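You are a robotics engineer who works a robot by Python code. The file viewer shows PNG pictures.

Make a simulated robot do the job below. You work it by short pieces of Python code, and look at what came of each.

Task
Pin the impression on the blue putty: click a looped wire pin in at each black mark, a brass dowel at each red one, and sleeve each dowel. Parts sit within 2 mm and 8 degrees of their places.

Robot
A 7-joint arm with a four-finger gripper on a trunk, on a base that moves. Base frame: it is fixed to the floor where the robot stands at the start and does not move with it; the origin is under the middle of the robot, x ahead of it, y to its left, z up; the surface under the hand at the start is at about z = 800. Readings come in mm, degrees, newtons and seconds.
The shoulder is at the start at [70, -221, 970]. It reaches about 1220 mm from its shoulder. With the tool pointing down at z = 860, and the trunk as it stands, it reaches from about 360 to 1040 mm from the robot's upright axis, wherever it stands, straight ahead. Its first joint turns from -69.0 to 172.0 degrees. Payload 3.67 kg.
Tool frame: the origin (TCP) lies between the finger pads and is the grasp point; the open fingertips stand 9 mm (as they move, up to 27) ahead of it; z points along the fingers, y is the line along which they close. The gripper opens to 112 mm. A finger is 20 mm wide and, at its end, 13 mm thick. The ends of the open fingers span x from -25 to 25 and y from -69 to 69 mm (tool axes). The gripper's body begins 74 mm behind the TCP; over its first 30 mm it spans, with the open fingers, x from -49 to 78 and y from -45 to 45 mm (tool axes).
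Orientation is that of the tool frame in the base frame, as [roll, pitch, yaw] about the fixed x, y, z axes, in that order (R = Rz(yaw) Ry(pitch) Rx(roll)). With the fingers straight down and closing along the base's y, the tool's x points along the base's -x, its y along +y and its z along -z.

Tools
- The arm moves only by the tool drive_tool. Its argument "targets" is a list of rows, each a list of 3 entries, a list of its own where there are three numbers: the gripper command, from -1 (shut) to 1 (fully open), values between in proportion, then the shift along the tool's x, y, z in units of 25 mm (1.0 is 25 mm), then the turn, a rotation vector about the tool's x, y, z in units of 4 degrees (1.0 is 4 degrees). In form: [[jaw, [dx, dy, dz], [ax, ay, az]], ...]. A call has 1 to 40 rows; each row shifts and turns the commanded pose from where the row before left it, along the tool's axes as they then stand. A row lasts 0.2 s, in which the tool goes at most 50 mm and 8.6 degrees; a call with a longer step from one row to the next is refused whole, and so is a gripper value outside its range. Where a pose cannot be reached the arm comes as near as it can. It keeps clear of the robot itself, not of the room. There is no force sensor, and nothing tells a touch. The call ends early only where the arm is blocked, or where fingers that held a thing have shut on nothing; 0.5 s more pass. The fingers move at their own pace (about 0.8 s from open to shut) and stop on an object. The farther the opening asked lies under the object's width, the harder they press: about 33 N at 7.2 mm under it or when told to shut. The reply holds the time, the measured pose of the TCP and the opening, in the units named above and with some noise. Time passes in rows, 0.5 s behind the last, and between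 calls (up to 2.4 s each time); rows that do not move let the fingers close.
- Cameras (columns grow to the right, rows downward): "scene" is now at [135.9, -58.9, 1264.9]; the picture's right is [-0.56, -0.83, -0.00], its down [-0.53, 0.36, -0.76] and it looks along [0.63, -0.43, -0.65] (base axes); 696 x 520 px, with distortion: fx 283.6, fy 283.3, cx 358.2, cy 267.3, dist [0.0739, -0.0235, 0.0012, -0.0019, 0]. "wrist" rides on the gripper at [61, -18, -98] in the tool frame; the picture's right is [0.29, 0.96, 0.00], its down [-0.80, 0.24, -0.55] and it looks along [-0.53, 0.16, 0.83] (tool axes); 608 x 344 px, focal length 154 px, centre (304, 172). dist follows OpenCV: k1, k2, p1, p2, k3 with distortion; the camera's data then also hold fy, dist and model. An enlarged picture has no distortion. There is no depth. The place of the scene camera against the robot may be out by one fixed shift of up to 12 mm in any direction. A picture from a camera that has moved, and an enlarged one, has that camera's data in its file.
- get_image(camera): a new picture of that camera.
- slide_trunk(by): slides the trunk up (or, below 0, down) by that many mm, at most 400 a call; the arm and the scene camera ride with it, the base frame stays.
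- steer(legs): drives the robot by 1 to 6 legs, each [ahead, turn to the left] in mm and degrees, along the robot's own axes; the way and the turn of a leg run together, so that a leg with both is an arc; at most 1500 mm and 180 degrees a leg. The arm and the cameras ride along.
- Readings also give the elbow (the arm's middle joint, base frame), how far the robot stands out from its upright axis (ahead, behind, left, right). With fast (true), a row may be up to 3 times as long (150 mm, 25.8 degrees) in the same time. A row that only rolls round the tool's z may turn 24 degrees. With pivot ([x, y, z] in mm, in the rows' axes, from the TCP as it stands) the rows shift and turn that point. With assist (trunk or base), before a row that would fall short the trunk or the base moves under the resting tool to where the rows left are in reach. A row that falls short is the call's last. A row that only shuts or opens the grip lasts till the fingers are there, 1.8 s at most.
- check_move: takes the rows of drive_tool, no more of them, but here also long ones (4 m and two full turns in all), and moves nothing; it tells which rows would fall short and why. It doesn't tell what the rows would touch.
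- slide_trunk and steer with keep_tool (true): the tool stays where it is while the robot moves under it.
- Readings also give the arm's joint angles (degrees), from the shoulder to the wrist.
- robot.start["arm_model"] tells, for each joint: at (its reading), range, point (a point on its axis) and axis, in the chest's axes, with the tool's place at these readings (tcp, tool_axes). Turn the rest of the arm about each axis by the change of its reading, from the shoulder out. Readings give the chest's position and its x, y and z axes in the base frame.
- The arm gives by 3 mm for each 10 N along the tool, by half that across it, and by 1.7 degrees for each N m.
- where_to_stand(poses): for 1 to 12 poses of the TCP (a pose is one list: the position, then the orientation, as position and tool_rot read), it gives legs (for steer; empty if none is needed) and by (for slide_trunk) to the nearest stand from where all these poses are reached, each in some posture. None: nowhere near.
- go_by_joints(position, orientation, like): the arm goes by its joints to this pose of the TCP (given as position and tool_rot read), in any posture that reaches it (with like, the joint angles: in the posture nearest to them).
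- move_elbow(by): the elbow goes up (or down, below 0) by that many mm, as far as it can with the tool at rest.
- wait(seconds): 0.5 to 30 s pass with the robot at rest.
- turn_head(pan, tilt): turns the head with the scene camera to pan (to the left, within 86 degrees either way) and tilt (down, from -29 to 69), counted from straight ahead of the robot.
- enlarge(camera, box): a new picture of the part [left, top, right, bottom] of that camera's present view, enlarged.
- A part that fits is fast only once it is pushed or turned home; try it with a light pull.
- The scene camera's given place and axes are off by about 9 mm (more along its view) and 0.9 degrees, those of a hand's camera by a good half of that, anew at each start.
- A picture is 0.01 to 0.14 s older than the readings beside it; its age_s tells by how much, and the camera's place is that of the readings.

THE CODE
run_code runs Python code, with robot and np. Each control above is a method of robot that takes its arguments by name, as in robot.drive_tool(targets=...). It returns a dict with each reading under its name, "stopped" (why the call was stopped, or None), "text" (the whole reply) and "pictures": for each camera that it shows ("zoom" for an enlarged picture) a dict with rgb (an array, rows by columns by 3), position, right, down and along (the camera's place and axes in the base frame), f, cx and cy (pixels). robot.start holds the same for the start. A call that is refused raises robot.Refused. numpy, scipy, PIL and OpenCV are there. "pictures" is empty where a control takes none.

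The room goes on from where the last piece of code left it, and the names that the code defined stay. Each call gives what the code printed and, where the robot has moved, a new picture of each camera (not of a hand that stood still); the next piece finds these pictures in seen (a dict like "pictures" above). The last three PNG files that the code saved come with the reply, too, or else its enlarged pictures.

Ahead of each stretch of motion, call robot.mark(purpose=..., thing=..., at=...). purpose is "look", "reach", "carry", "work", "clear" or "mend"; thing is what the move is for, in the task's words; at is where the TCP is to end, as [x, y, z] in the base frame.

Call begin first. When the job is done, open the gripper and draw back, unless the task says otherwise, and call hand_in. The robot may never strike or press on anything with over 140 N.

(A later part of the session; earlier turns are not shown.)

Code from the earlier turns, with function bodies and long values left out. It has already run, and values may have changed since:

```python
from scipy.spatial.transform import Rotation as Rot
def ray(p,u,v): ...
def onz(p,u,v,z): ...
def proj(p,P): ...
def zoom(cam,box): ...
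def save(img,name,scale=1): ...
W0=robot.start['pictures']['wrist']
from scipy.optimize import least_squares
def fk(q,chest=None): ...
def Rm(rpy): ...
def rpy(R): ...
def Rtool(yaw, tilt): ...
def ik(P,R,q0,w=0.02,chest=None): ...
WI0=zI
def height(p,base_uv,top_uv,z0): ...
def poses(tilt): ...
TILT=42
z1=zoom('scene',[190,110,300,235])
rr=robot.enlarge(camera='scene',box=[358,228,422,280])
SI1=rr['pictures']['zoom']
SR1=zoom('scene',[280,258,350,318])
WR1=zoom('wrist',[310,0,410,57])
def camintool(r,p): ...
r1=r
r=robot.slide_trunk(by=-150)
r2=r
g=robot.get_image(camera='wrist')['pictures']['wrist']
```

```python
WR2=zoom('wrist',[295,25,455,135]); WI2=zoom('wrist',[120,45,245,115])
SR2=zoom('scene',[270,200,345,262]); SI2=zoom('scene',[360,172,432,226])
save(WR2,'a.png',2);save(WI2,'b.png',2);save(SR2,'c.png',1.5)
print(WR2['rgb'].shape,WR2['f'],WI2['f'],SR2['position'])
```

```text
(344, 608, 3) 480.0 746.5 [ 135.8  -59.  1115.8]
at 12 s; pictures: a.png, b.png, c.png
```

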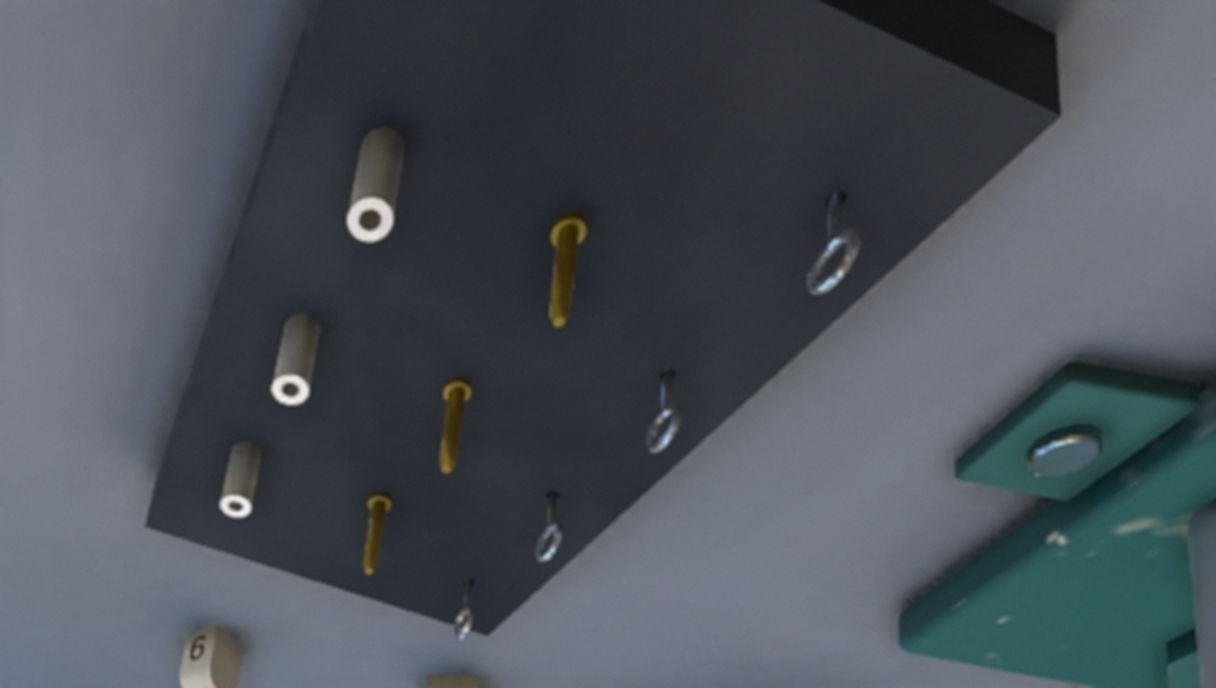

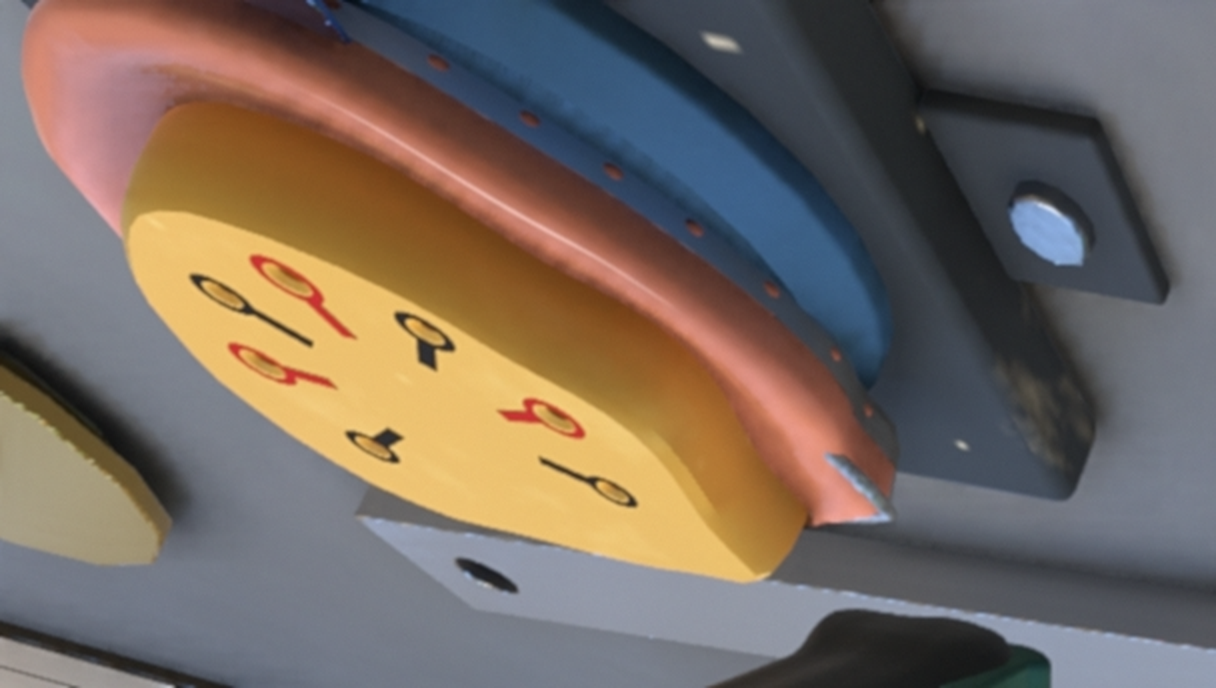

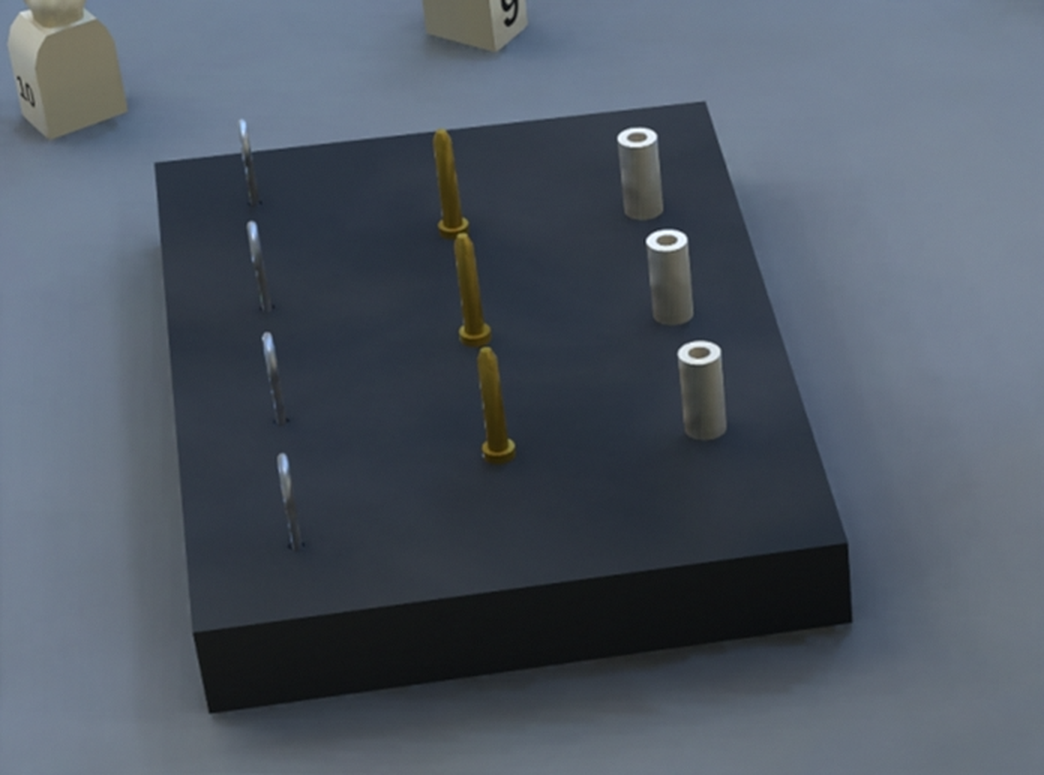

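```python
SF2=zoom('scene',[265,125,385,205])
SC2=zoom('scene',[135,125,205,180])
save(SI2,'a.png',1.5);save(SF2,'b.png',1.5);save(SC2,'c.png',1.5)
```

```text
at 12 s; pictures: a.png, b.png, c.png
```

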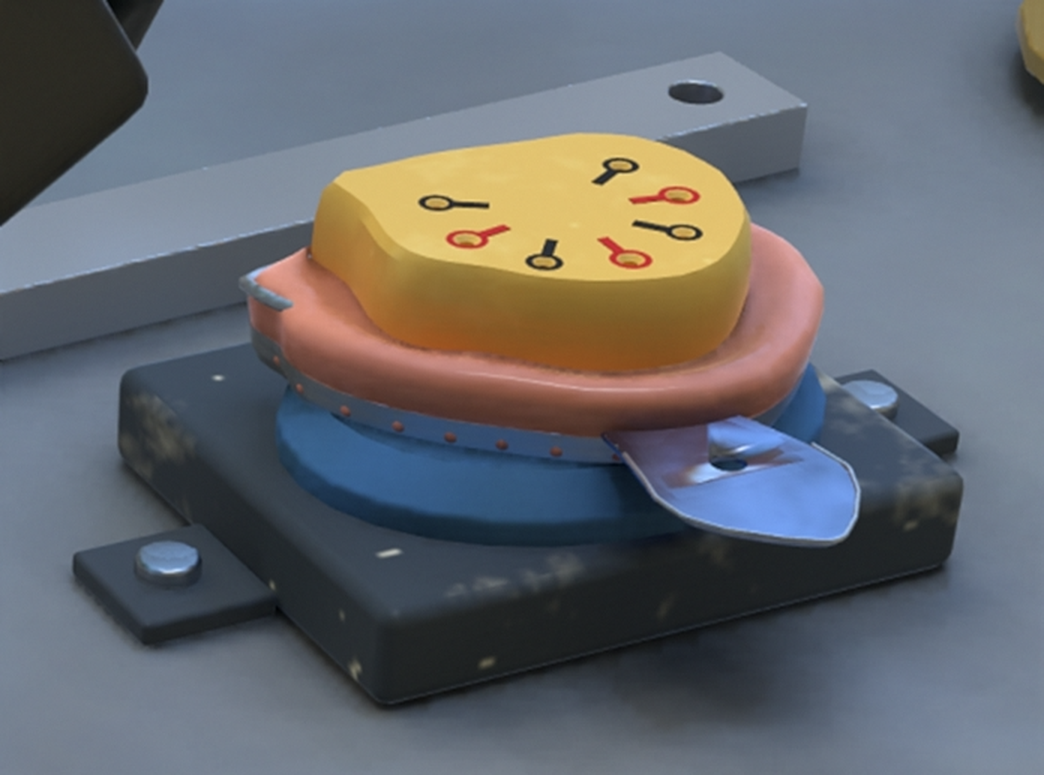

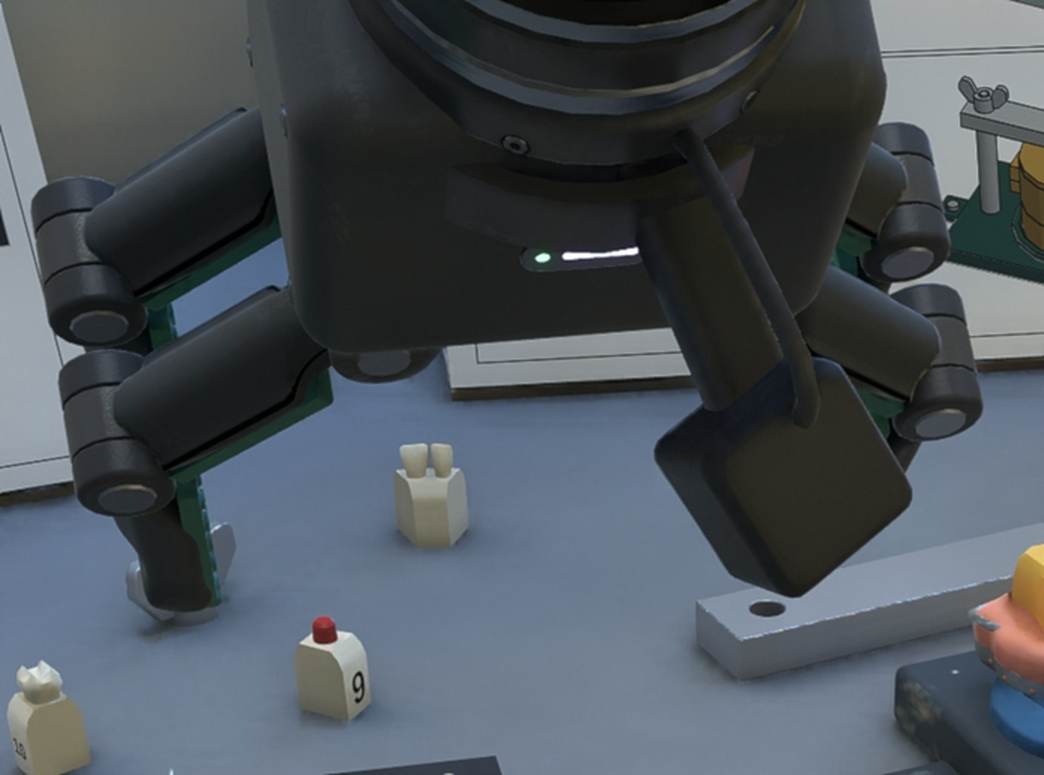

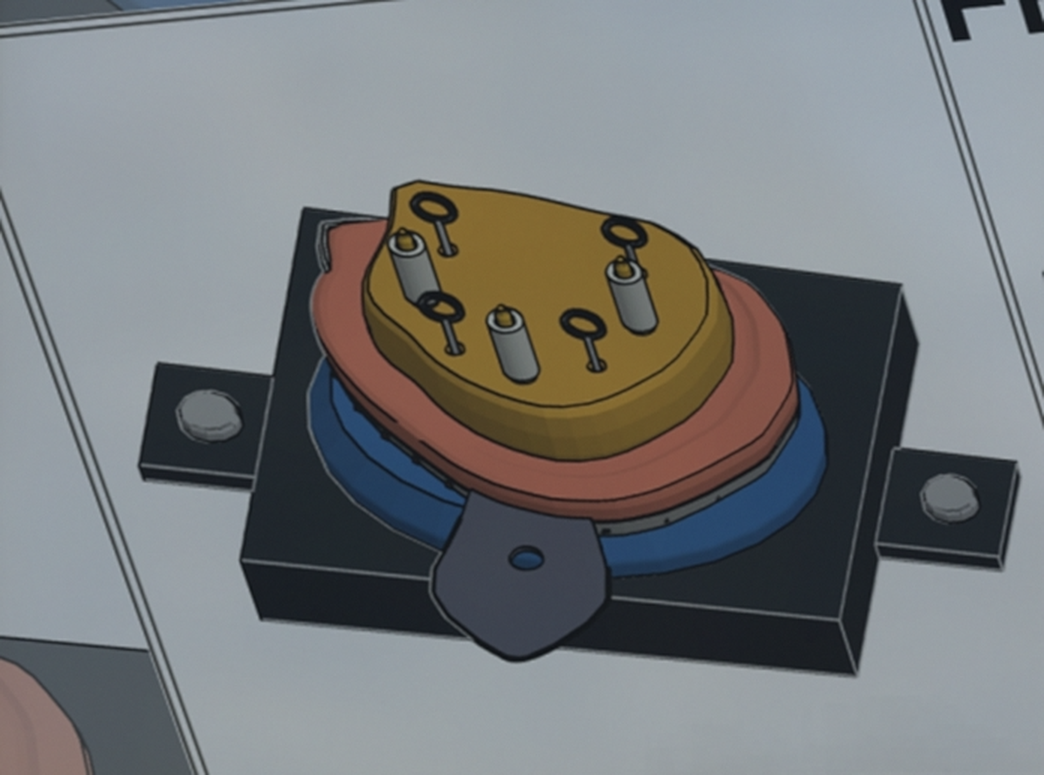

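```python
VIEWS={}  # key -> dict(cam,pos,R,read)
OBS=[]    # (key,name,x,y,sigma)
def camR(p):
    M=np.c_[p['right'],p['down'],p['along']]; u,s,vt=np.linalg.svd(M); return u@vt
def addobs(key,cam,p,scale,d,read=None,sig=1.0):
    if key not in VIEWS: VIEWS[key]=dict(cam=cam,pos=np.array(p['position'],float),R=camR(p),read=read)
    for n,(u,v) in d.items():
        OBS[:]=[o for o in OBS if not(o[0]==key and o[1]==n)]
        OBS.append((key,n,((u+.5)/scale-p['cx'])/p['f'],((v+.5)/scale-p['cy'])/p['f'],sig/scale/p['f']))
addobs('w0','wrist',WI0,1.5,dict(B1=(355.5,342.5),R1=(376,299),B2=(426,273),R2=(482,277),B3=(515,310.5),R3=(511,354),B4=(473,389),bolt2=(178,139),bolt1=(610,322)),dict(position=[421.2,-587.2,1066.0],tool_rot=[-180,-.1,-180]))
addobs('s1','scene',SI1,1.5,dict(B4=(445,245.5),R3=(471,289),B3=(539,315),R2=(615,312),B2=(663,280),R1=(660,235),B1=(610,200),bolt1=(208,551),bolt2=(837,360)))
addobs('s1','scene',SR1,1.5,dict(c1=(242,662),c2=(803,563),c3=(186,141),c4=(672,68),s1=(674,381),s2=(643.5,255),s3=(614.5,137),d1=(499,463),d2=(474.5,333),d3=(452.5,213),t1=(490,392),t2=(466,263),t3=(443.5,143),h1=(326.5,569),h2=(307.5,431),h3=(291,304),h4=(275.5,187)))
addobs('w1','wrist',WR1,1.5,dict(c4=(76,323),c3=(498,496),s3=(207.5,206),d3=(378,227),t3=(367,298),t2=(478,65),h3=(594,187),h4=(480,384),l3=(589,236),l4=(474,426)),r1)
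addobs('w2','wrist',WR2,2,dict(c1=(1060,114),c4=(146,525),c3=(488,634),s1=(370,219),s2=(290,389.5),s3=(235.5,506),d1=(568.5,233),d2=(456.5,392),d3=(378.5,504),t1=(558,322),t2=(446.5,469),t3=(369.5,571),h1=(837,199),h2=(668,376),h3=(553,496),h4=(469,582),l1=(833.5,262),l2=(663,430),l3=(548.5,543),l4=(463,624)),r2)
addobs('w2','wrist',WI2,2,dict(B2=(220.5,293.5),R2=(285,281),B3=(424,332),R3=(553.5,418),B4=(612.5,491.5),R1=(262.5,364),B1=(372.5,446.5),bolt1=(1047,229)))
addobs('s2','scene',SR2,1.5,dict(c1=(194,632),c2=(847,541),c3=(154,163),c4=(705,101),s1=(699.5,352),s2=(666.5,240),s3=(637,137),d1=(498,448),d2=(474.5,332),d3=(453,225),t1=(486,350),t2=(463,236),t3=(441.5,132),h1=(296.5,546),h2=(281,421),h3=(266.5,308),h4=(254,203),l1=(285.5,478),l2=(269.5,356),l3=(255,244),l4=(245,141)))
addobs('s2','scene',SI2,1.5,dict(B4=(436,203),R3=(467,239),B3=(544.5,262),R2=(630.5,259),B2=(683,232.5),R1=(678.5,195.5),B1=(620.5,165.5),bolt1=(168,555)))
PTS={}; MOUNT={'wrist':np.zeros(6),'scene':np.zeros(6)}; DV={}
HN=['B1','R1','B2','R2','B3','R3','B4']
PLANES=[HN,['c1','c2','c3','c4','h1','h2','h3','h4'],['s1','s2','s3'],['bolt1','bolt2']]
def applyc(pos,R,m):
    return pos+R@m[:3], R@Rot.from_rotvec(np.radians(m[3:])).as_matrix()
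def BA(sp=0.4,sa=0.1,verbose=True):
    names=sorted({o[1] for o in OBS}); keys=list(VIEWS)
    ni={n:i for i,n in enumerate(names)}; ki={k:i for i,k in enumerate(keys)}
    for n in names:
        if n not in PTS:
            o=[o for o in OBS if o[1]==n][0]; V=VIEWS[o[0]]; d=V['R']@[o[2],o[3],1]; PTS[n]=V['pos']+d*(830-V['pos'][2])/d[2]
    x0=np.r_[MOUNT['wrist'],MOUNT['scene'],np.concatenate([DV.get(k,np.zeros(6)) for k in keys]),np.concatenate([PTS[n] for n in names])]
    oi=np.array([ki[o[0]] for o in OBS]); pi=np.array([ni[o[1]] for o in OBS]); xy=np.array([o[2:4] for o in OBS]); sg=np.array([o[4] for o in OBS])
    K=len(keys)
    def f(x):
        M={'wrist':x[:6],'scene':x[6:12]}; D=x[12:12+6*K].reshape(K,6); P=x[12+6*K:].reshape(-1,3)
        C=[applyc(VIEWS[k]['pos'],VIEWS[k]['R'],M[VIEWS[k]['cam']]+D[i]) for i,k in enumerate(keys)]
        cp=np.array([c[0] for c in C]); cR=np.array([c[1] for c in C])
        q=np.einsum('nij,ni->nj',cR[oi],P[pi]-cp[oi])
        e=((q[:,:2]/q[:,2:]-xy)/sg[:,None]).ravel()
        pl=[]
        for g in PLANES:
            z=np.array([P[ni[n],2] for n in g if n in ni]); pl+=list((z-z.mean())/0.05)
        return np.r_[e,M['wrist']/[3,3,4,.4,.4,.4],M['scene']/[8,8,10,.7,.7,.7],(D/[sp,sp,sp,sa,sa,sa]).ravel(),pl]
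    s=least_squares(f,x0,loss='soft_l1',f_scale=2.0)
    x=s.x; MOUNT['wrist']=x[:6]; MOUNT['scene']=x[6:12]
    for i,k in enumerate(keys): DV[k]=x[12+6*i:18+6*i]
    for n in names: PTS[n]=x[12+6*K+3*ni[n]:][:3]
    e=s.fun[:2*len(OBS)].reshape(-1,2)
    if verbose:
        sd=np.sqrt(np.diag(np.linalg.inv(s.jac.T@s.jac)))
        print('cost',s.cost,'rms',np.sqrt((e**2).mean()),MOUNT,'sd',sd[:12])
        for k in keys: print(k,DV[k])
        for o,ee in zip(OBS,e):
            if np.abs(ee).max()>2.5: print('big',o[:2],ee)
BA()
for n in sorted(PTS): print(n,PTS[n])
```

```text
cost 26.51774278710078 rms 0.4910905687954433 {'wrist': array([ 0.63, -0.63, -2.93, -0.47, -0.02,  0.03]), 'scene': array([-2.41,  2.49, 14.24, -0.03,  0.53, -0.41])} sd [2.61 2.44 1.88 0.14 0.18 0.16 3.05 2.5  2.53 0.12 0.19 0.18]
w0 [-0.07 -0.05 -0.03 -0.01  0.01 -0.03]
s1 [ 0.14  0.04  0.1  -0.01 -0.01  0.03]
w1 [ 0.02 -0.11 -0.14  0.04  0.02  0.05]
w2 [ 0.05  0.14  0.14 -0.05 -0.04 -0.02]
s2 [-0.15 -0.03 -0.08  0.01  0.02 -0.04]
big ('w2', 'bolt1') [-0.14  2.64]
B1 [ 564.1  -468.18  850.04]
B2 [ 541.97 -460.75  850.05]
B3 [ 545.7  -437.84  850.04]
B4 [ 568.95 -437.24  850.04]
R1 [ 551.74 -468.48  850.05]
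R2 [ 539.66 -448.69  850.06]
R3 [ 557.23 -433.28  850.04]
bolt1 [ 567.84 -390.51  807.36]
bolt2 [ 548.93 -512.62  807.37]
c1 [ 533.35 -175.73  813.7 ]
c2 [ 502.68 -259.85  813.71]
c3 [ 654.95 -220.24  813.7 ]
c4 [ 624.13 -304.51  813.71]
d1 [ 549.06 -229.05  814.81]
d2 [ 579.35 -240.21  814.57]
d3 [ 608.79 -251.15  815.04]
h1 [ 544.15 -195.37  813.71]
h2 [ 574.4  -206.4   813.71]
h3 [ 604.32 -217.39  813.71]
h4 [ 634.34 -228.48  813.71]
l1 [ 544.11 -195.62  824.99]
l2 [ 574.47 -206.5   824.78]
l3 [ 604.4  -217.32  824.88]
l4 [ 633.85 -228.63  825.1 ]
s1 [ 538.42 -257.19  826.83]
s2 [ 568.45 -268.2   826.82]
s3 [ 598.49 -279.23  826.82]
t1 [ 549.05 -229.13  831.37]
t2 [ 578.98 -240.1   831.44]
t3 [ 609.02 -251.16  831.38]
at 12 s; pictures: none, as the robot has not moved
```

```python
FL=zoom('wrist',[165,100,265,180]); FR=zoom('wrist',[335,145,435,225])
save(FL,'a.png',2);save(FR,'b.png',2)
```

```text
at 12 s; pictures: a.png, b.png
```

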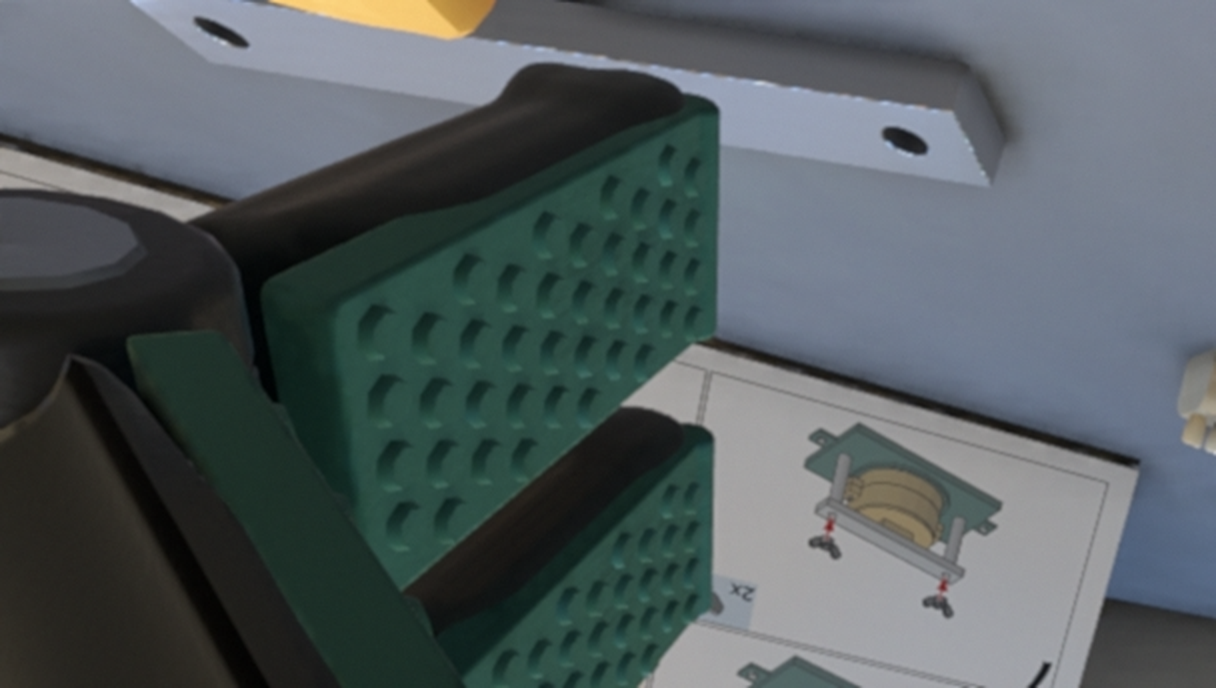

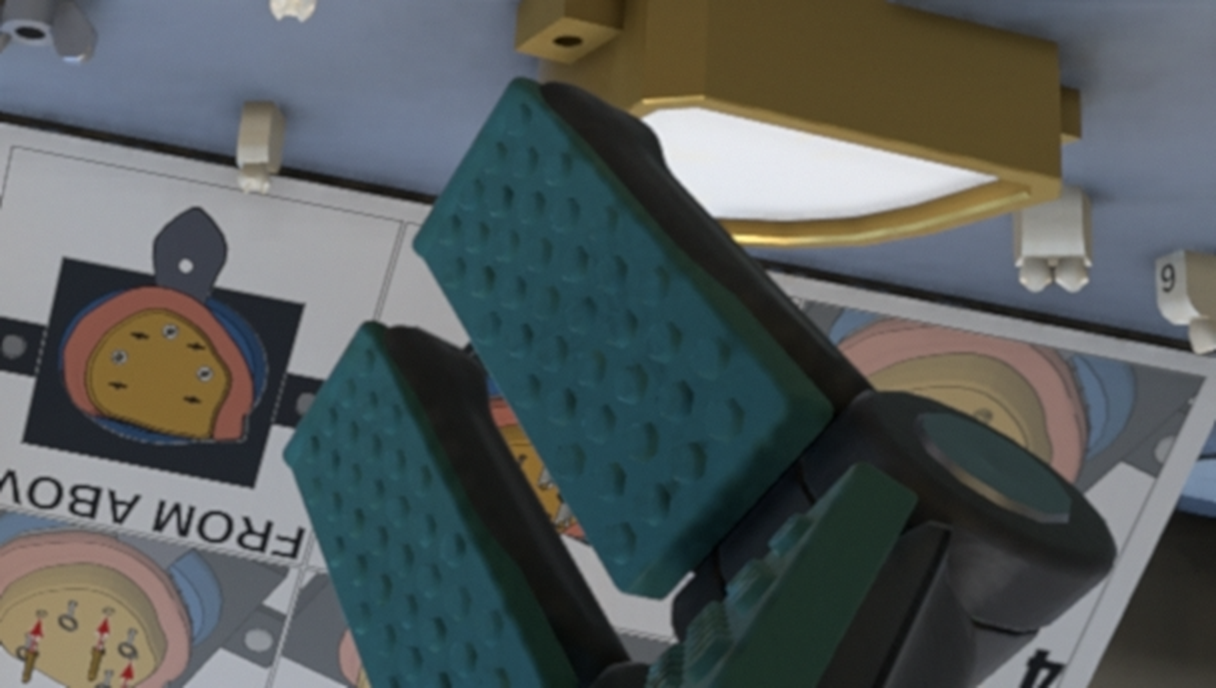

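```python
RC_T=np.diag([-1.,1,-1])@camR(W0)   # reported camera axes in tool frame
def nrm(p,uv,scale): return np.array([((uv[0]+.5)/scale-p['cx'])/p['f'],((uv[1]+.5)/scale-p['cy'])/p['f']])
padobs=[nrm(FL,u,2) for u in [(720,104),(717,338),(714,431),(712,608)]]+[nrm(FR,u,2) for u in [(514,77),(412,244),(366,321),(282,456)]]
def f(x,free):
    Rc=RC_T@Rot.from_rotvec(np.radians(x[3:6] if free else MOUNT['wrist'][3:])).as_matrix()
    P=np.array([[xx,s*56,9] for s in(-1,1) for xx in (x[6],x[7],-x[7],-x[6])])
    q=(P-x[:3])@Rc
    return ((q[:,:2]/q[:,2:]-np.array(padobs))*FL['f']*2).ravel()
for free in (0,1):
    s=least_squares(f,[61,-18,-98,0,0,0,25,5],args=(free,)); print(s.x,s.fun)
print(RC_T@MOUNT['wrist'][:3])
```

```text
[  63.3   -14.05  -99.94 -414.67  -38.95   -0.     24.87    4.83] [ 2.43 -1.88  0.12 -4.85  0.89 -1.18 -1.15 -2.36  2.07  3.13 -2.27  6.07 -1.66  1.61 -1.62  0.78]
[  62.78  -13.33 -100.37   -0.15   -0.24    0.34   24.84    4.83] [ 0.37  1.08 -0.67 -2.37  0.64  1.22 -0.45  0.18  1.14 -1.37 -1.61  2.87 -0.34 -1.01  0.84 -0.63]
[ 2.24 -0.02 -2.09]
at 12 s; pictures: none, as the robot has not moved
```

```python
def corr(p,cam,dv=None):
    pos,R=applyc(np.array(p['position'],float),camR(p),MOUNT[cam]+(0 if dv is None else dv))
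    q=dict(p); q.update(position=pos,right=R[:,0],down=R[:,1],along=R[:,2]); return q
def tri(*rays):
    A=np.zeros((3,3)); b=np.zeros(3)
    for o,d in rays: M=np.eye(3)-np.outer(d,d); A+=M; b+=M@o
    P=np.linalg.solve(A,b); return P,[float(np.linalg.norm(np.cross(P-o,d))) for o,d in rays]
sc=corr(seen['scene'],'scene'); wr=corr(seen['wrist'],'wrist')
P,e=tri(ray(sc,206,195),ray(wr,488,195)); print(P,e,'lateral',(P-PTS['l1'])@Rtool(-20,0)[:,1])
CAM_P=np.array([63.0,-13.7,-100.15]); 
CAM_R=RC_T@Rot.from_rotvec(np.radians([-0.31,-0.13,0.18])).as_matrix()
from scipy.spatial.transform import Slerp
def jawv(mm): return float(np.clip(mm/56-1,-1,1))
CMD={'P':np.array(r['position']),'R':Rm(r['tool_rot'])}
def rows_from(poses):
    P,R=CMD['P'],CMD['R']; rows=[]
    for Pn,Rn,j in poses:
        rows.append([float(j),[float(v) for v in R.T@(Pn-P)/25],[float(v) for v in np.degrees(Rot.from_matrix(R.T@Rn).as_rotvec())/4]]); P,R=Pn,Rn
    return rows
LOG=[]
def run(poses):
    global r
    r=robot.drive_tool(targets=rows_from(poses))
    CMD['P'],CMD['R']=np.array(poses[-1][0]),poses[-1][1]
    w=robot.get_image(camera='wrist')['pictures']['wrist']
    LOG.append((CMD['P'].copy(),CMD['R'].copy(),r,{k:v for k,v in w.items() if k!='rgb'}))
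    print('t',r['time_s'],'stopped',r['stopped'],'pos',r['position'],'rot',r['tool_rot'],'open',r['opening'])
    print(' read-cmd',np.array(r['position'])-CMD['P'],np.degrees(Rot.from_matrix(Rm(r['tool_rot'])@CMD['R'].T).as_rotvec()),'cam in read',camintool(r,w)[0],'cam in cmd',CMD['R'].T@(w['position']-CMD['P']))
    print(' q',r['joint angles'],'elbow',r['elbow'],'chest',r['chest position'])
    extra=[l for l in r['text'].split('\n') if l.split(':')[0] not in ('time_s','position','tool_rot','opening','joint angles','elbow','trunk travel left (down, up)','robot x, y, heading','stands out','chest position','chest axes','head pan, tilt')]
    if extra: print(extra)
    return r
def ease(n): 
    t=np.arange(1,n+1)/n; return t*t*(3-2*t)
def line(P0,P1,R,j,n,R1=None,lin=False):
    ts=np.arange(1,n+1)/n if lin else ease(n)
    if R1 is None: return [(P0+(P1-P0)*t,R,j) for t in ts]
    sl=Slerp([0,1],Rot.from_matrix([R,R1])); return [(P0+(P1-P0)*t,sl(t).as_matrix(),j) for t in ts]
CORN=np.array([24.85,0,26.5])
RG=Rtool(-20.2,TILT)
T=PTS['l1']+[0,0,20]-RG@CORN
ps=line(CMD['P'],T,CMD['R'],jawv(16),8,RG)
print(T,robot.check_move(targets=rows_from(ps))['text'])
```

```text
[ 596.43 -103.    908.03] [1.4176141738218433, 1.4176141738221335] lateral 104.92981747056368
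[ 544.8  -195.88  881.31] every row is in reach
at 12 s; pictures: scene, wrist
```

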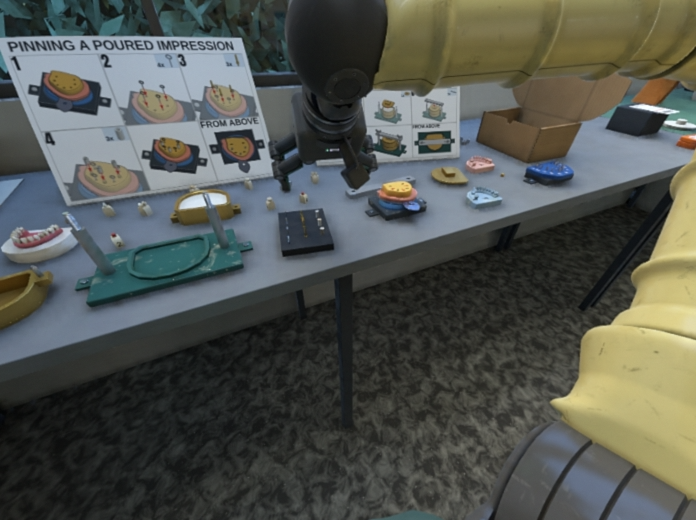

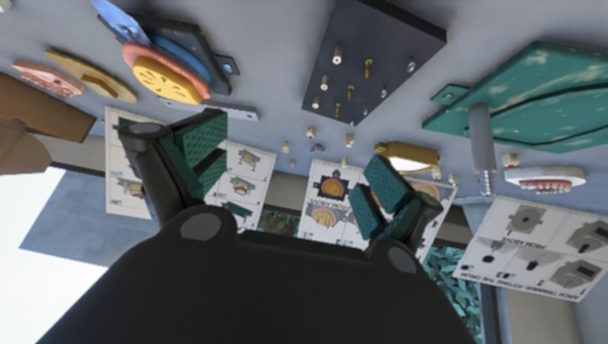

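```python
T=PTS['l1']+[0,0,14]-RG@CORN
robot.mark(purpose='reach',thing='first looped wire pin',at=list(map(float,T)))
run(line(CMD['P'],T,CMD['R'],jawv(14),8,RG))
WA=zoom('wrist',[255,85,385,165]); 
uv=proj(corr(seen['scene'],'scene'),PTS['l1']+[0,0,5]); SA=zoom('scene',[uv[0]-30,uv[1]-30,uv[0]+50,uv[1]+30])
save(WA,'a.png',2); save(SA,'b.png',1.5)
```

```text
t 14.6 stopped None pos [544.9, -195.8, 874.0] rot [179.9, 42.1, 159.8] open 13.7
 read-cmd [ 0.1   0.08 -1.31] [ 0.04 -0.12  0.07] cam in read [ 60.88 -15.59 -99.78] cam in cmd [ 61.88 -15.65 -98.63]
 q [149.1, 49.8, 61.6, 140.6, -93.4, -85.3, 103.7] elbow [269.6, -598.0, 1122.0] chest [-0.3, -1.0, 821.3]
["joints allow a turn about the tool's z of: [70.0, -270.0]"]
at 15 s; pictures: scene, wrist, a.png, b.png
```

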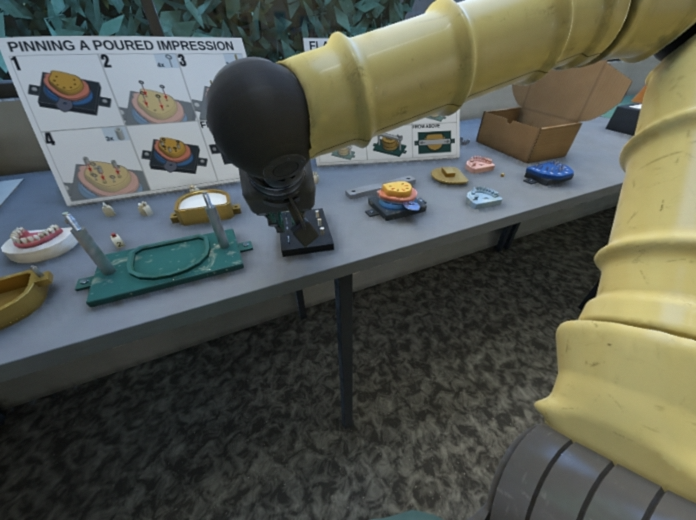

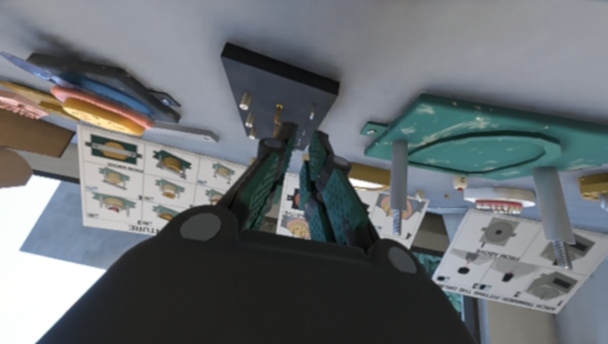

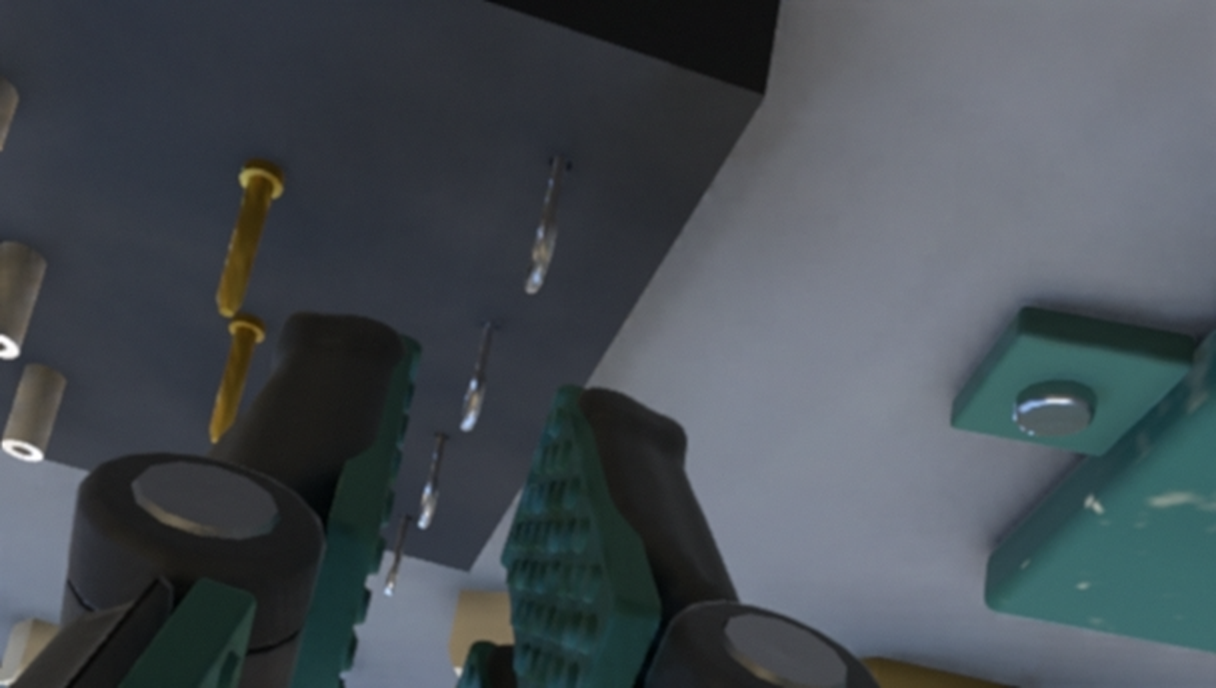

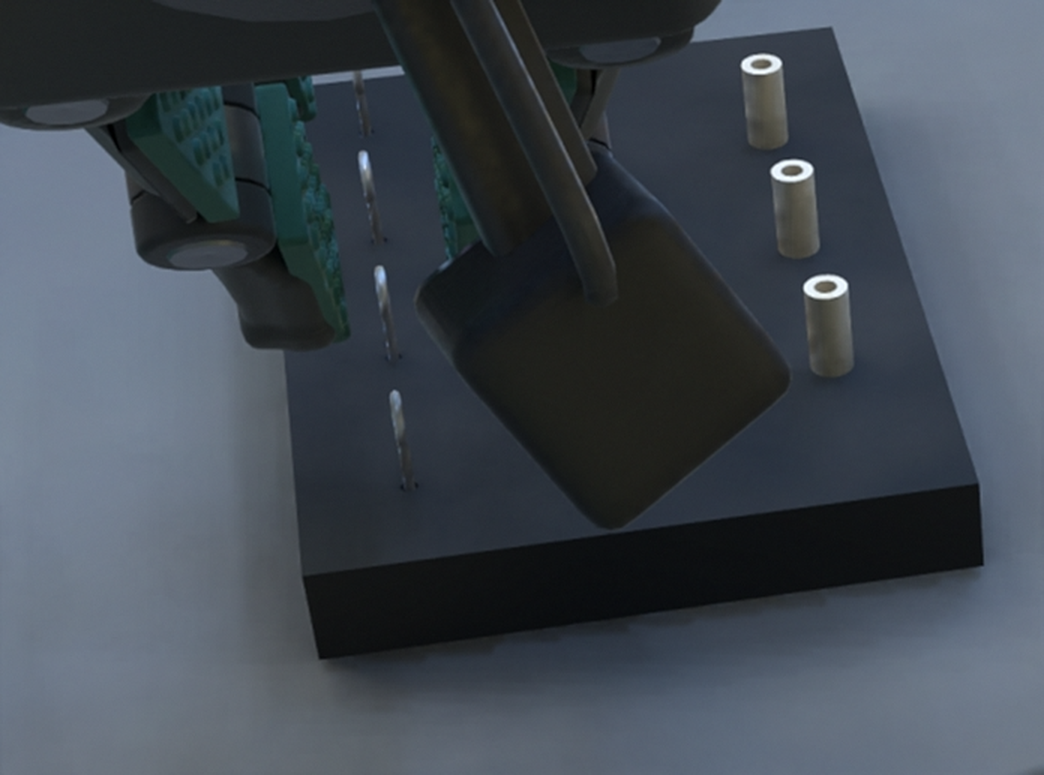

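```python
WB=zoom('wrist',[205,35,355,155]); save(WB,'a.png',2)
print(ray(corr(SA,'scene',DV['s2']),351/1.5,338/1.5), SA['position'])
for uv in [(422,346),(558,386),(500,560)]:
    d=CAM_R@np.r_[nrm(WA,uv,2),1]; xx=24.85 if uv[1]<500 else 4.85
    print(CAM_P+d*(xx-CAM_P[0])/d[0])
```

```text
(array([ 144.85,  -62.07, 1104.76]), array([ 0.8 , -0.26, -0.53])) [ 135.8  -59.  1115.8]
[24.85 -7.11 25.07]
[24.85  6.51 25.12]
[ 4.85  6.9  26.72]
at 15 s; pictures: a.png
```

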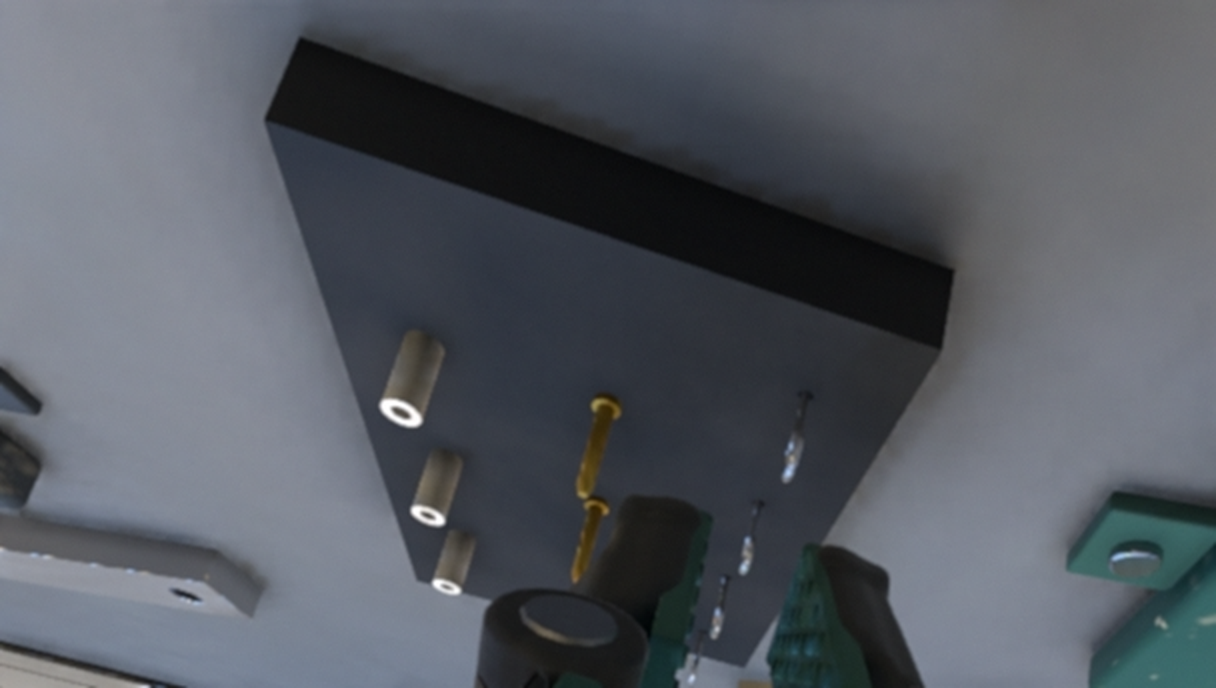

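```python
addobs('w3','wrist',WB,2,dict(c2=(264.5,120),c1=(941.5,348),c4=(417,579),c3=(745,667),s1=(401,412.5),s2=(428,515.5),s3=(446.5,586.5),d1=(605.5,408.5),d2=(596,507),t1=(583,496),t2=(574.5,580.5),h1=(805,397),h2=(758,504.5),h3=(725,578)),r)
BA(sp=0.7,sa=0.12)
def viewcam(k): return applyc(VIEWS[k]['pos'],VIEWS[k]['R'],MOUNT[VIEWS[k]['cam']]+DV[k])
def hand_from_cam(pos,Rc):
    R=Rc@CAM_R.T; return pos-R@CAM_P,R
HP,HR=hand_from_cam(*viewcam('w3')); print(HP,rpy(HR))
for k in ('w0','w1','w2','w3'):
    a,b=hand_from_cam(*viewcam(k)); print(k,a-VIEWS[k]['read']['position'],rpy(b))
def wray(p,uv,scale,pos,Rc):
    d=Rc@np.r_[nrm(p,uv,scale),1]; return pos,d/np.linalg.norm(d)
P,e=tri(wray(WA,(558,386),2,*viewcam('w3')),wray(SA,(351,338),1.5,*viewcam('s2'))); print(P,e,HR.T@(P-HP))
CORN=np.array([24.85,-0.2,25.8])
print('corner',HP+HR@CORN,'l1',PTS['l1'],PTS['h1'])
for n in sorted(PTS): print(n,PTS[n],end='; ')
```

```text
cost 37.72707682874791 rms 0.5646424936691878 {'wrist': array([ 0.41, -0.41, -2.77, -0.52, -0.01,  0.07]), 'scene': array([-2.68,  1.93, 14.29, -0.01,  0.52, -0.38])} sd [2.61 2.46 2.09 0.13 0.18 0.15 3.06 2.56 2.82 0.13 0.19 0.18]
w0 [-0.08 -0.05 -0.08 -0.03  0.04 -0.04]
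s1 [ 0.28  0.11  0.12 -0.01 -0.02  0.03]
w1 [ 0.01 -0.11 -0.17  0.    0.02  0.06]
w2 [ 0.22  0.55  0.29 -0.03 -0.06 -0.03]
s2 [-0.3  -0.1  -0.06  0.01  0.03 -0.04]
w3 [-0.14 -0.4  -0.11  0.02 -0.01  0.01]
big ('w2', 'bolt1') [-0.11  2.63]
big ('w3', 'c1') [-0.96  2.85]
[ 543.13 -197.6   875.46] [-179.97   42.3   159.89]
w0 [-0.94 -2.77 -1.21] [ 179.86    0.16 -179.8 ]
w1 [-2.92 -2.11  0.84] [-179.97   42.31  160.37]
w2 [-2.87 -2.    1.81] [179.95  42.3  160.3 ]
w3 [-1.77 -1.8   1.46] [-179.97   42.3   159.89]
[ 544.42 -191.06  839.85] [0.03619182866856157, 0.036191828668448105] [24.73  6.6  25.64]
corner [ 542.1  -197.45  839.65] l1 [ 544.66 -195.6   825.59] [ 544.75 -195.37  814.3 ]
B1 [ 564.55 -468.12  850.58]; B2 [ 542.42 -460.68  850.58]; B3 [ 546.16 -437.78  850.57]; B4 [ 569.41 -437.19  850.58]; R1 [ 552.19 -468.41  850.58]; R2 [ 540.12 -448.62  850.6 ]; R3 [ 557.7  -433.23  850.57]; bolt1 [ 568.33 -390.45  807.94]; bolt2 [ 549.37 -512.48  807.94]; c1 [ 533.87 -175.69  814.28]; c2 [ 503.14 -259.73  814.29]; c3 [ 655.55 -220.24  814.28]; c4 [ 624.66 -304.49  814.29]; d1 [ 549.51 -229.04  815.53]; d2 [ 579.78 -240.18  815.3 ]; d3 [ 609.34 -251.15  815.64]; h1 [ 544.75 -195.37  814.3 ]; h2 [ 575.   -206.42  814.3 ]; h3 [ 604.9  -217.42  814.3 ]; h4 [ 634.94 -228.5   814.29]; l1 [ 544.66 -195.6   825.59]; l2 [ 575.02 -206.49  825.39]; l3 [ 604.94 -217.33  825.5 ]; l4 [ 634.39 -228.64  825.72]; s1 [ 539.05 -257.16  827.33]; s2 [ 569.1  -268.2   827.33]; s3 [ 599.1  -279.24  827.33]; t1 [ 549.59 -229.07  832.03]; t2 [ 579.41 -240.12  832.14]; t3 [ 609.55 -251.16  832.  ];
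at 15 s; pictures: none, as the robot has not moved
```

```python
tgt=np.array([544.7,-195.45,820.8])
T=CMD['P']+tgt-(HP+HR@CORN)
robot.mark(purpose='reach',thing='first looped wire pin',at=list(map(float,T)))
run(line(CMD['P'],T,CMD['R'],jawv(14),4))
WB=zoom('wrist',[205,35,355,155]); WA=zoom('wrist',[260,95,360,152])
uv=proj(corr(seen['scene'],'scene'),PTS['l1']+[0,0,5]); SA=zoom('scene',[uv[0]-30,uv[1]-30,uv[0]+50,uv[1]+30])
save(WB,'a.png',2); save(WA,'b.png',2); save(SA,'c.png',1.5)
```

```text
t 15.8 stopped None pos [547.7, -193.0, 856.2] rot [179.9, 42.1, 159.8] open 13.7
 read-cmd [ 0.3   0.88 -0.25] [ 0.04 -0.12  0.07] cam in read [ 61.09 -18.03 -98.22] cam in cmd [ 61.44 -17.27 -97.91]
 q [148.0, 49.4, 60.2, 141.6, -95.5, -84.4, 105.5] elbow [276.0, -593.8, 1116.9] chest [-0.4, -1.1, 821.3]
["joints allow a turn about the tool's z of: [60.0, -270.0]"]
at 16 s; pictures: scene, wrist, a.png, b.png, c.png
```

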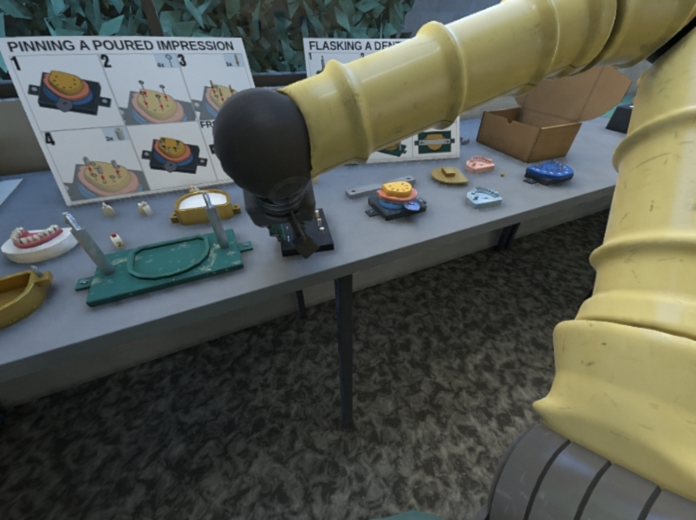

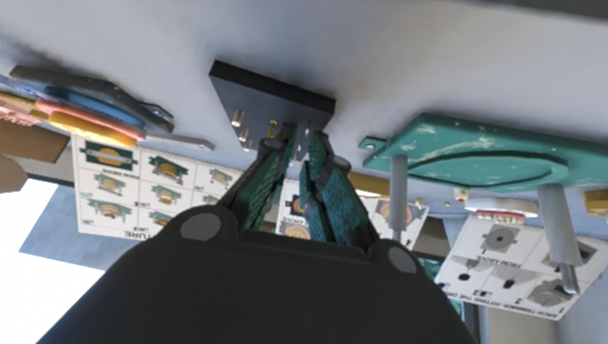

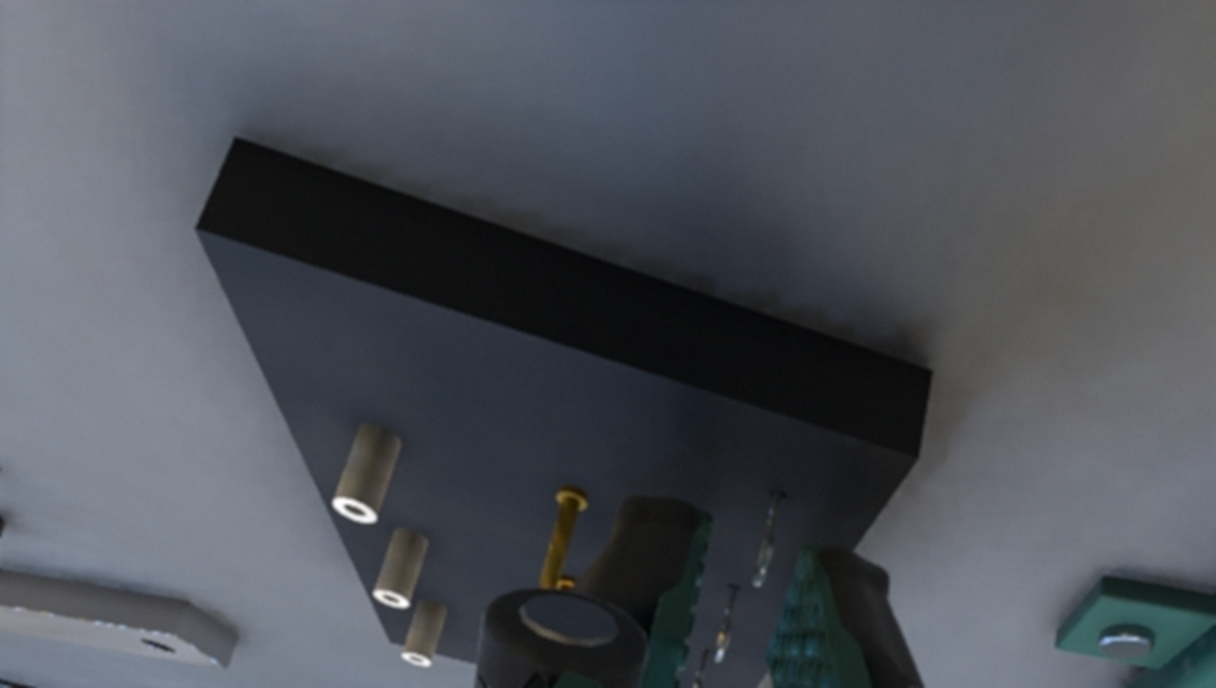

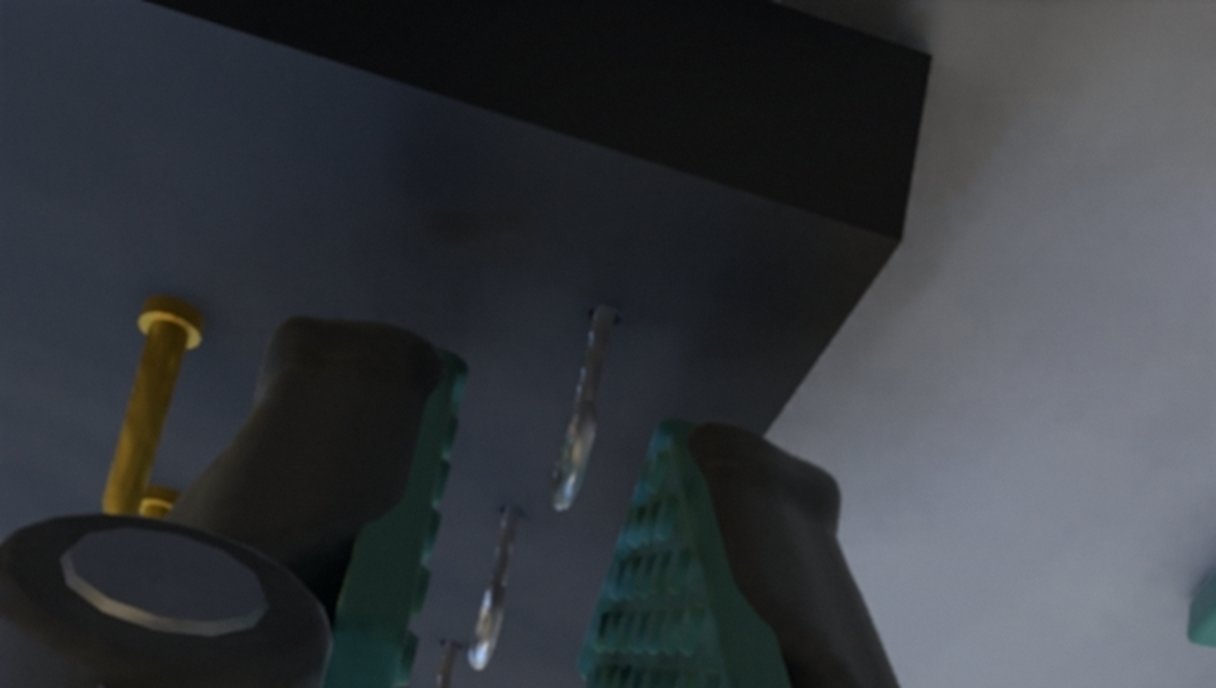

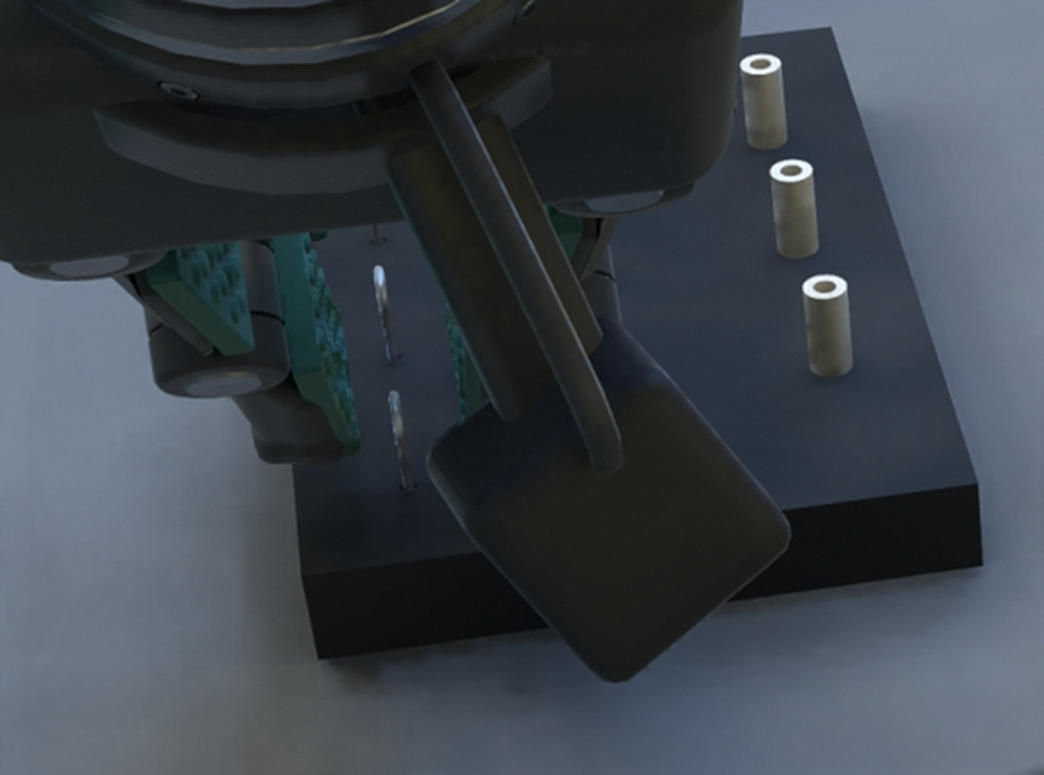

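```python
addobs('w4','wrist',WB,2,dict(c2=(195.5,229),c1=(918,459),c4=(389,641),s1=(355,510),s2=(391.5,599),s3=(416.5,659.5),d1=(571.5,501.5)),r)
addobs('w4','wrist',WA,2,dict(c1=(901.5,239.5),h1=(604,316),h2=(512,512),h3=(450.5,643),d1=(170,330)))
BA(sp=0.7,sa=0.12)
for k in ('w3','w4'):
    HP,HR=hand_from_cam(*viewcam(k)); print(k,HP,rpy(HR),'corner',HP+HR@CORN, 'l1 in tool',HR.T@(PTS['l1']-HP),HR.T@(PTS['h1']-HP))
for l in LOG: print(l[0],fk(l[2]['joint angles'],np.array(l[2]['chest position']))[0],l[2]['position'],l[3]['position'])
```

```text
cost 44.5341706532203 rms 0.5790865328446873 {'wrist': array([ 0.49, -0.74, -2.52, -0.58, -0.06,  0.11]), 'scene': array([-3.52,  2.11, 14.68,  0.01,  0.58, -0.33])} sd [2.62 2.47 2.05 0.11 0.18 0.13 3.03 2.51 2.78 0.13 0.18 0.18]
w0 [-0.07 -0.07 -0.1  -0.02  0.04 -0.03]
s1 [ 0.29  0.12  0.09 -0.   -0.02  0.03]
w1 [ 0.02 -0.1  -0.09  0.    0.    0.05]
w2 [ 0.31  0.68  0.59  0.01 -0.08 -0.04]
s2 [-0.31 -0.11 -0.04  0.01  0.03 -0.04]
w3 [-0.02 -0.29  0.3   0.05 -0.01  0.01]
w4 [-0.21 -0.2  -0.84 -0.09  0.04  0.02]
big ('w2', 'bolt1') [-0.09  2.57]
big ('w3', 'c1') [-0.31  2.86]
w3 [ 543.71 -197.67  875.11] [179.99  42.34 159.82] corner [ 542.71 -197.52  839.3 ] l1 in tool [32.99  2.44 37.47] [40.57  2.62 45.85]
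w4 [ 545.47 -197.22  856.43] [179.76  42.31 159.72] corner [ 544.5  -196.96  820.62] l1 in tool [21.51  1.31 22.66] [29.08  1.46 31.05]
[ 544.8  -195.88  875.31] [ 544.61 -195.    875.48] [544.9, -195.8, 874.0] [ 434.3 -171.9  907.2]
[ 547.4  -193.88  856.45] [ 546.34 -194.68  856.39] [547.7, -193.0, 856.2] [ 437.1 -171.7  888.1]
at 16 s; pictures: none, as the robot has not moved
```

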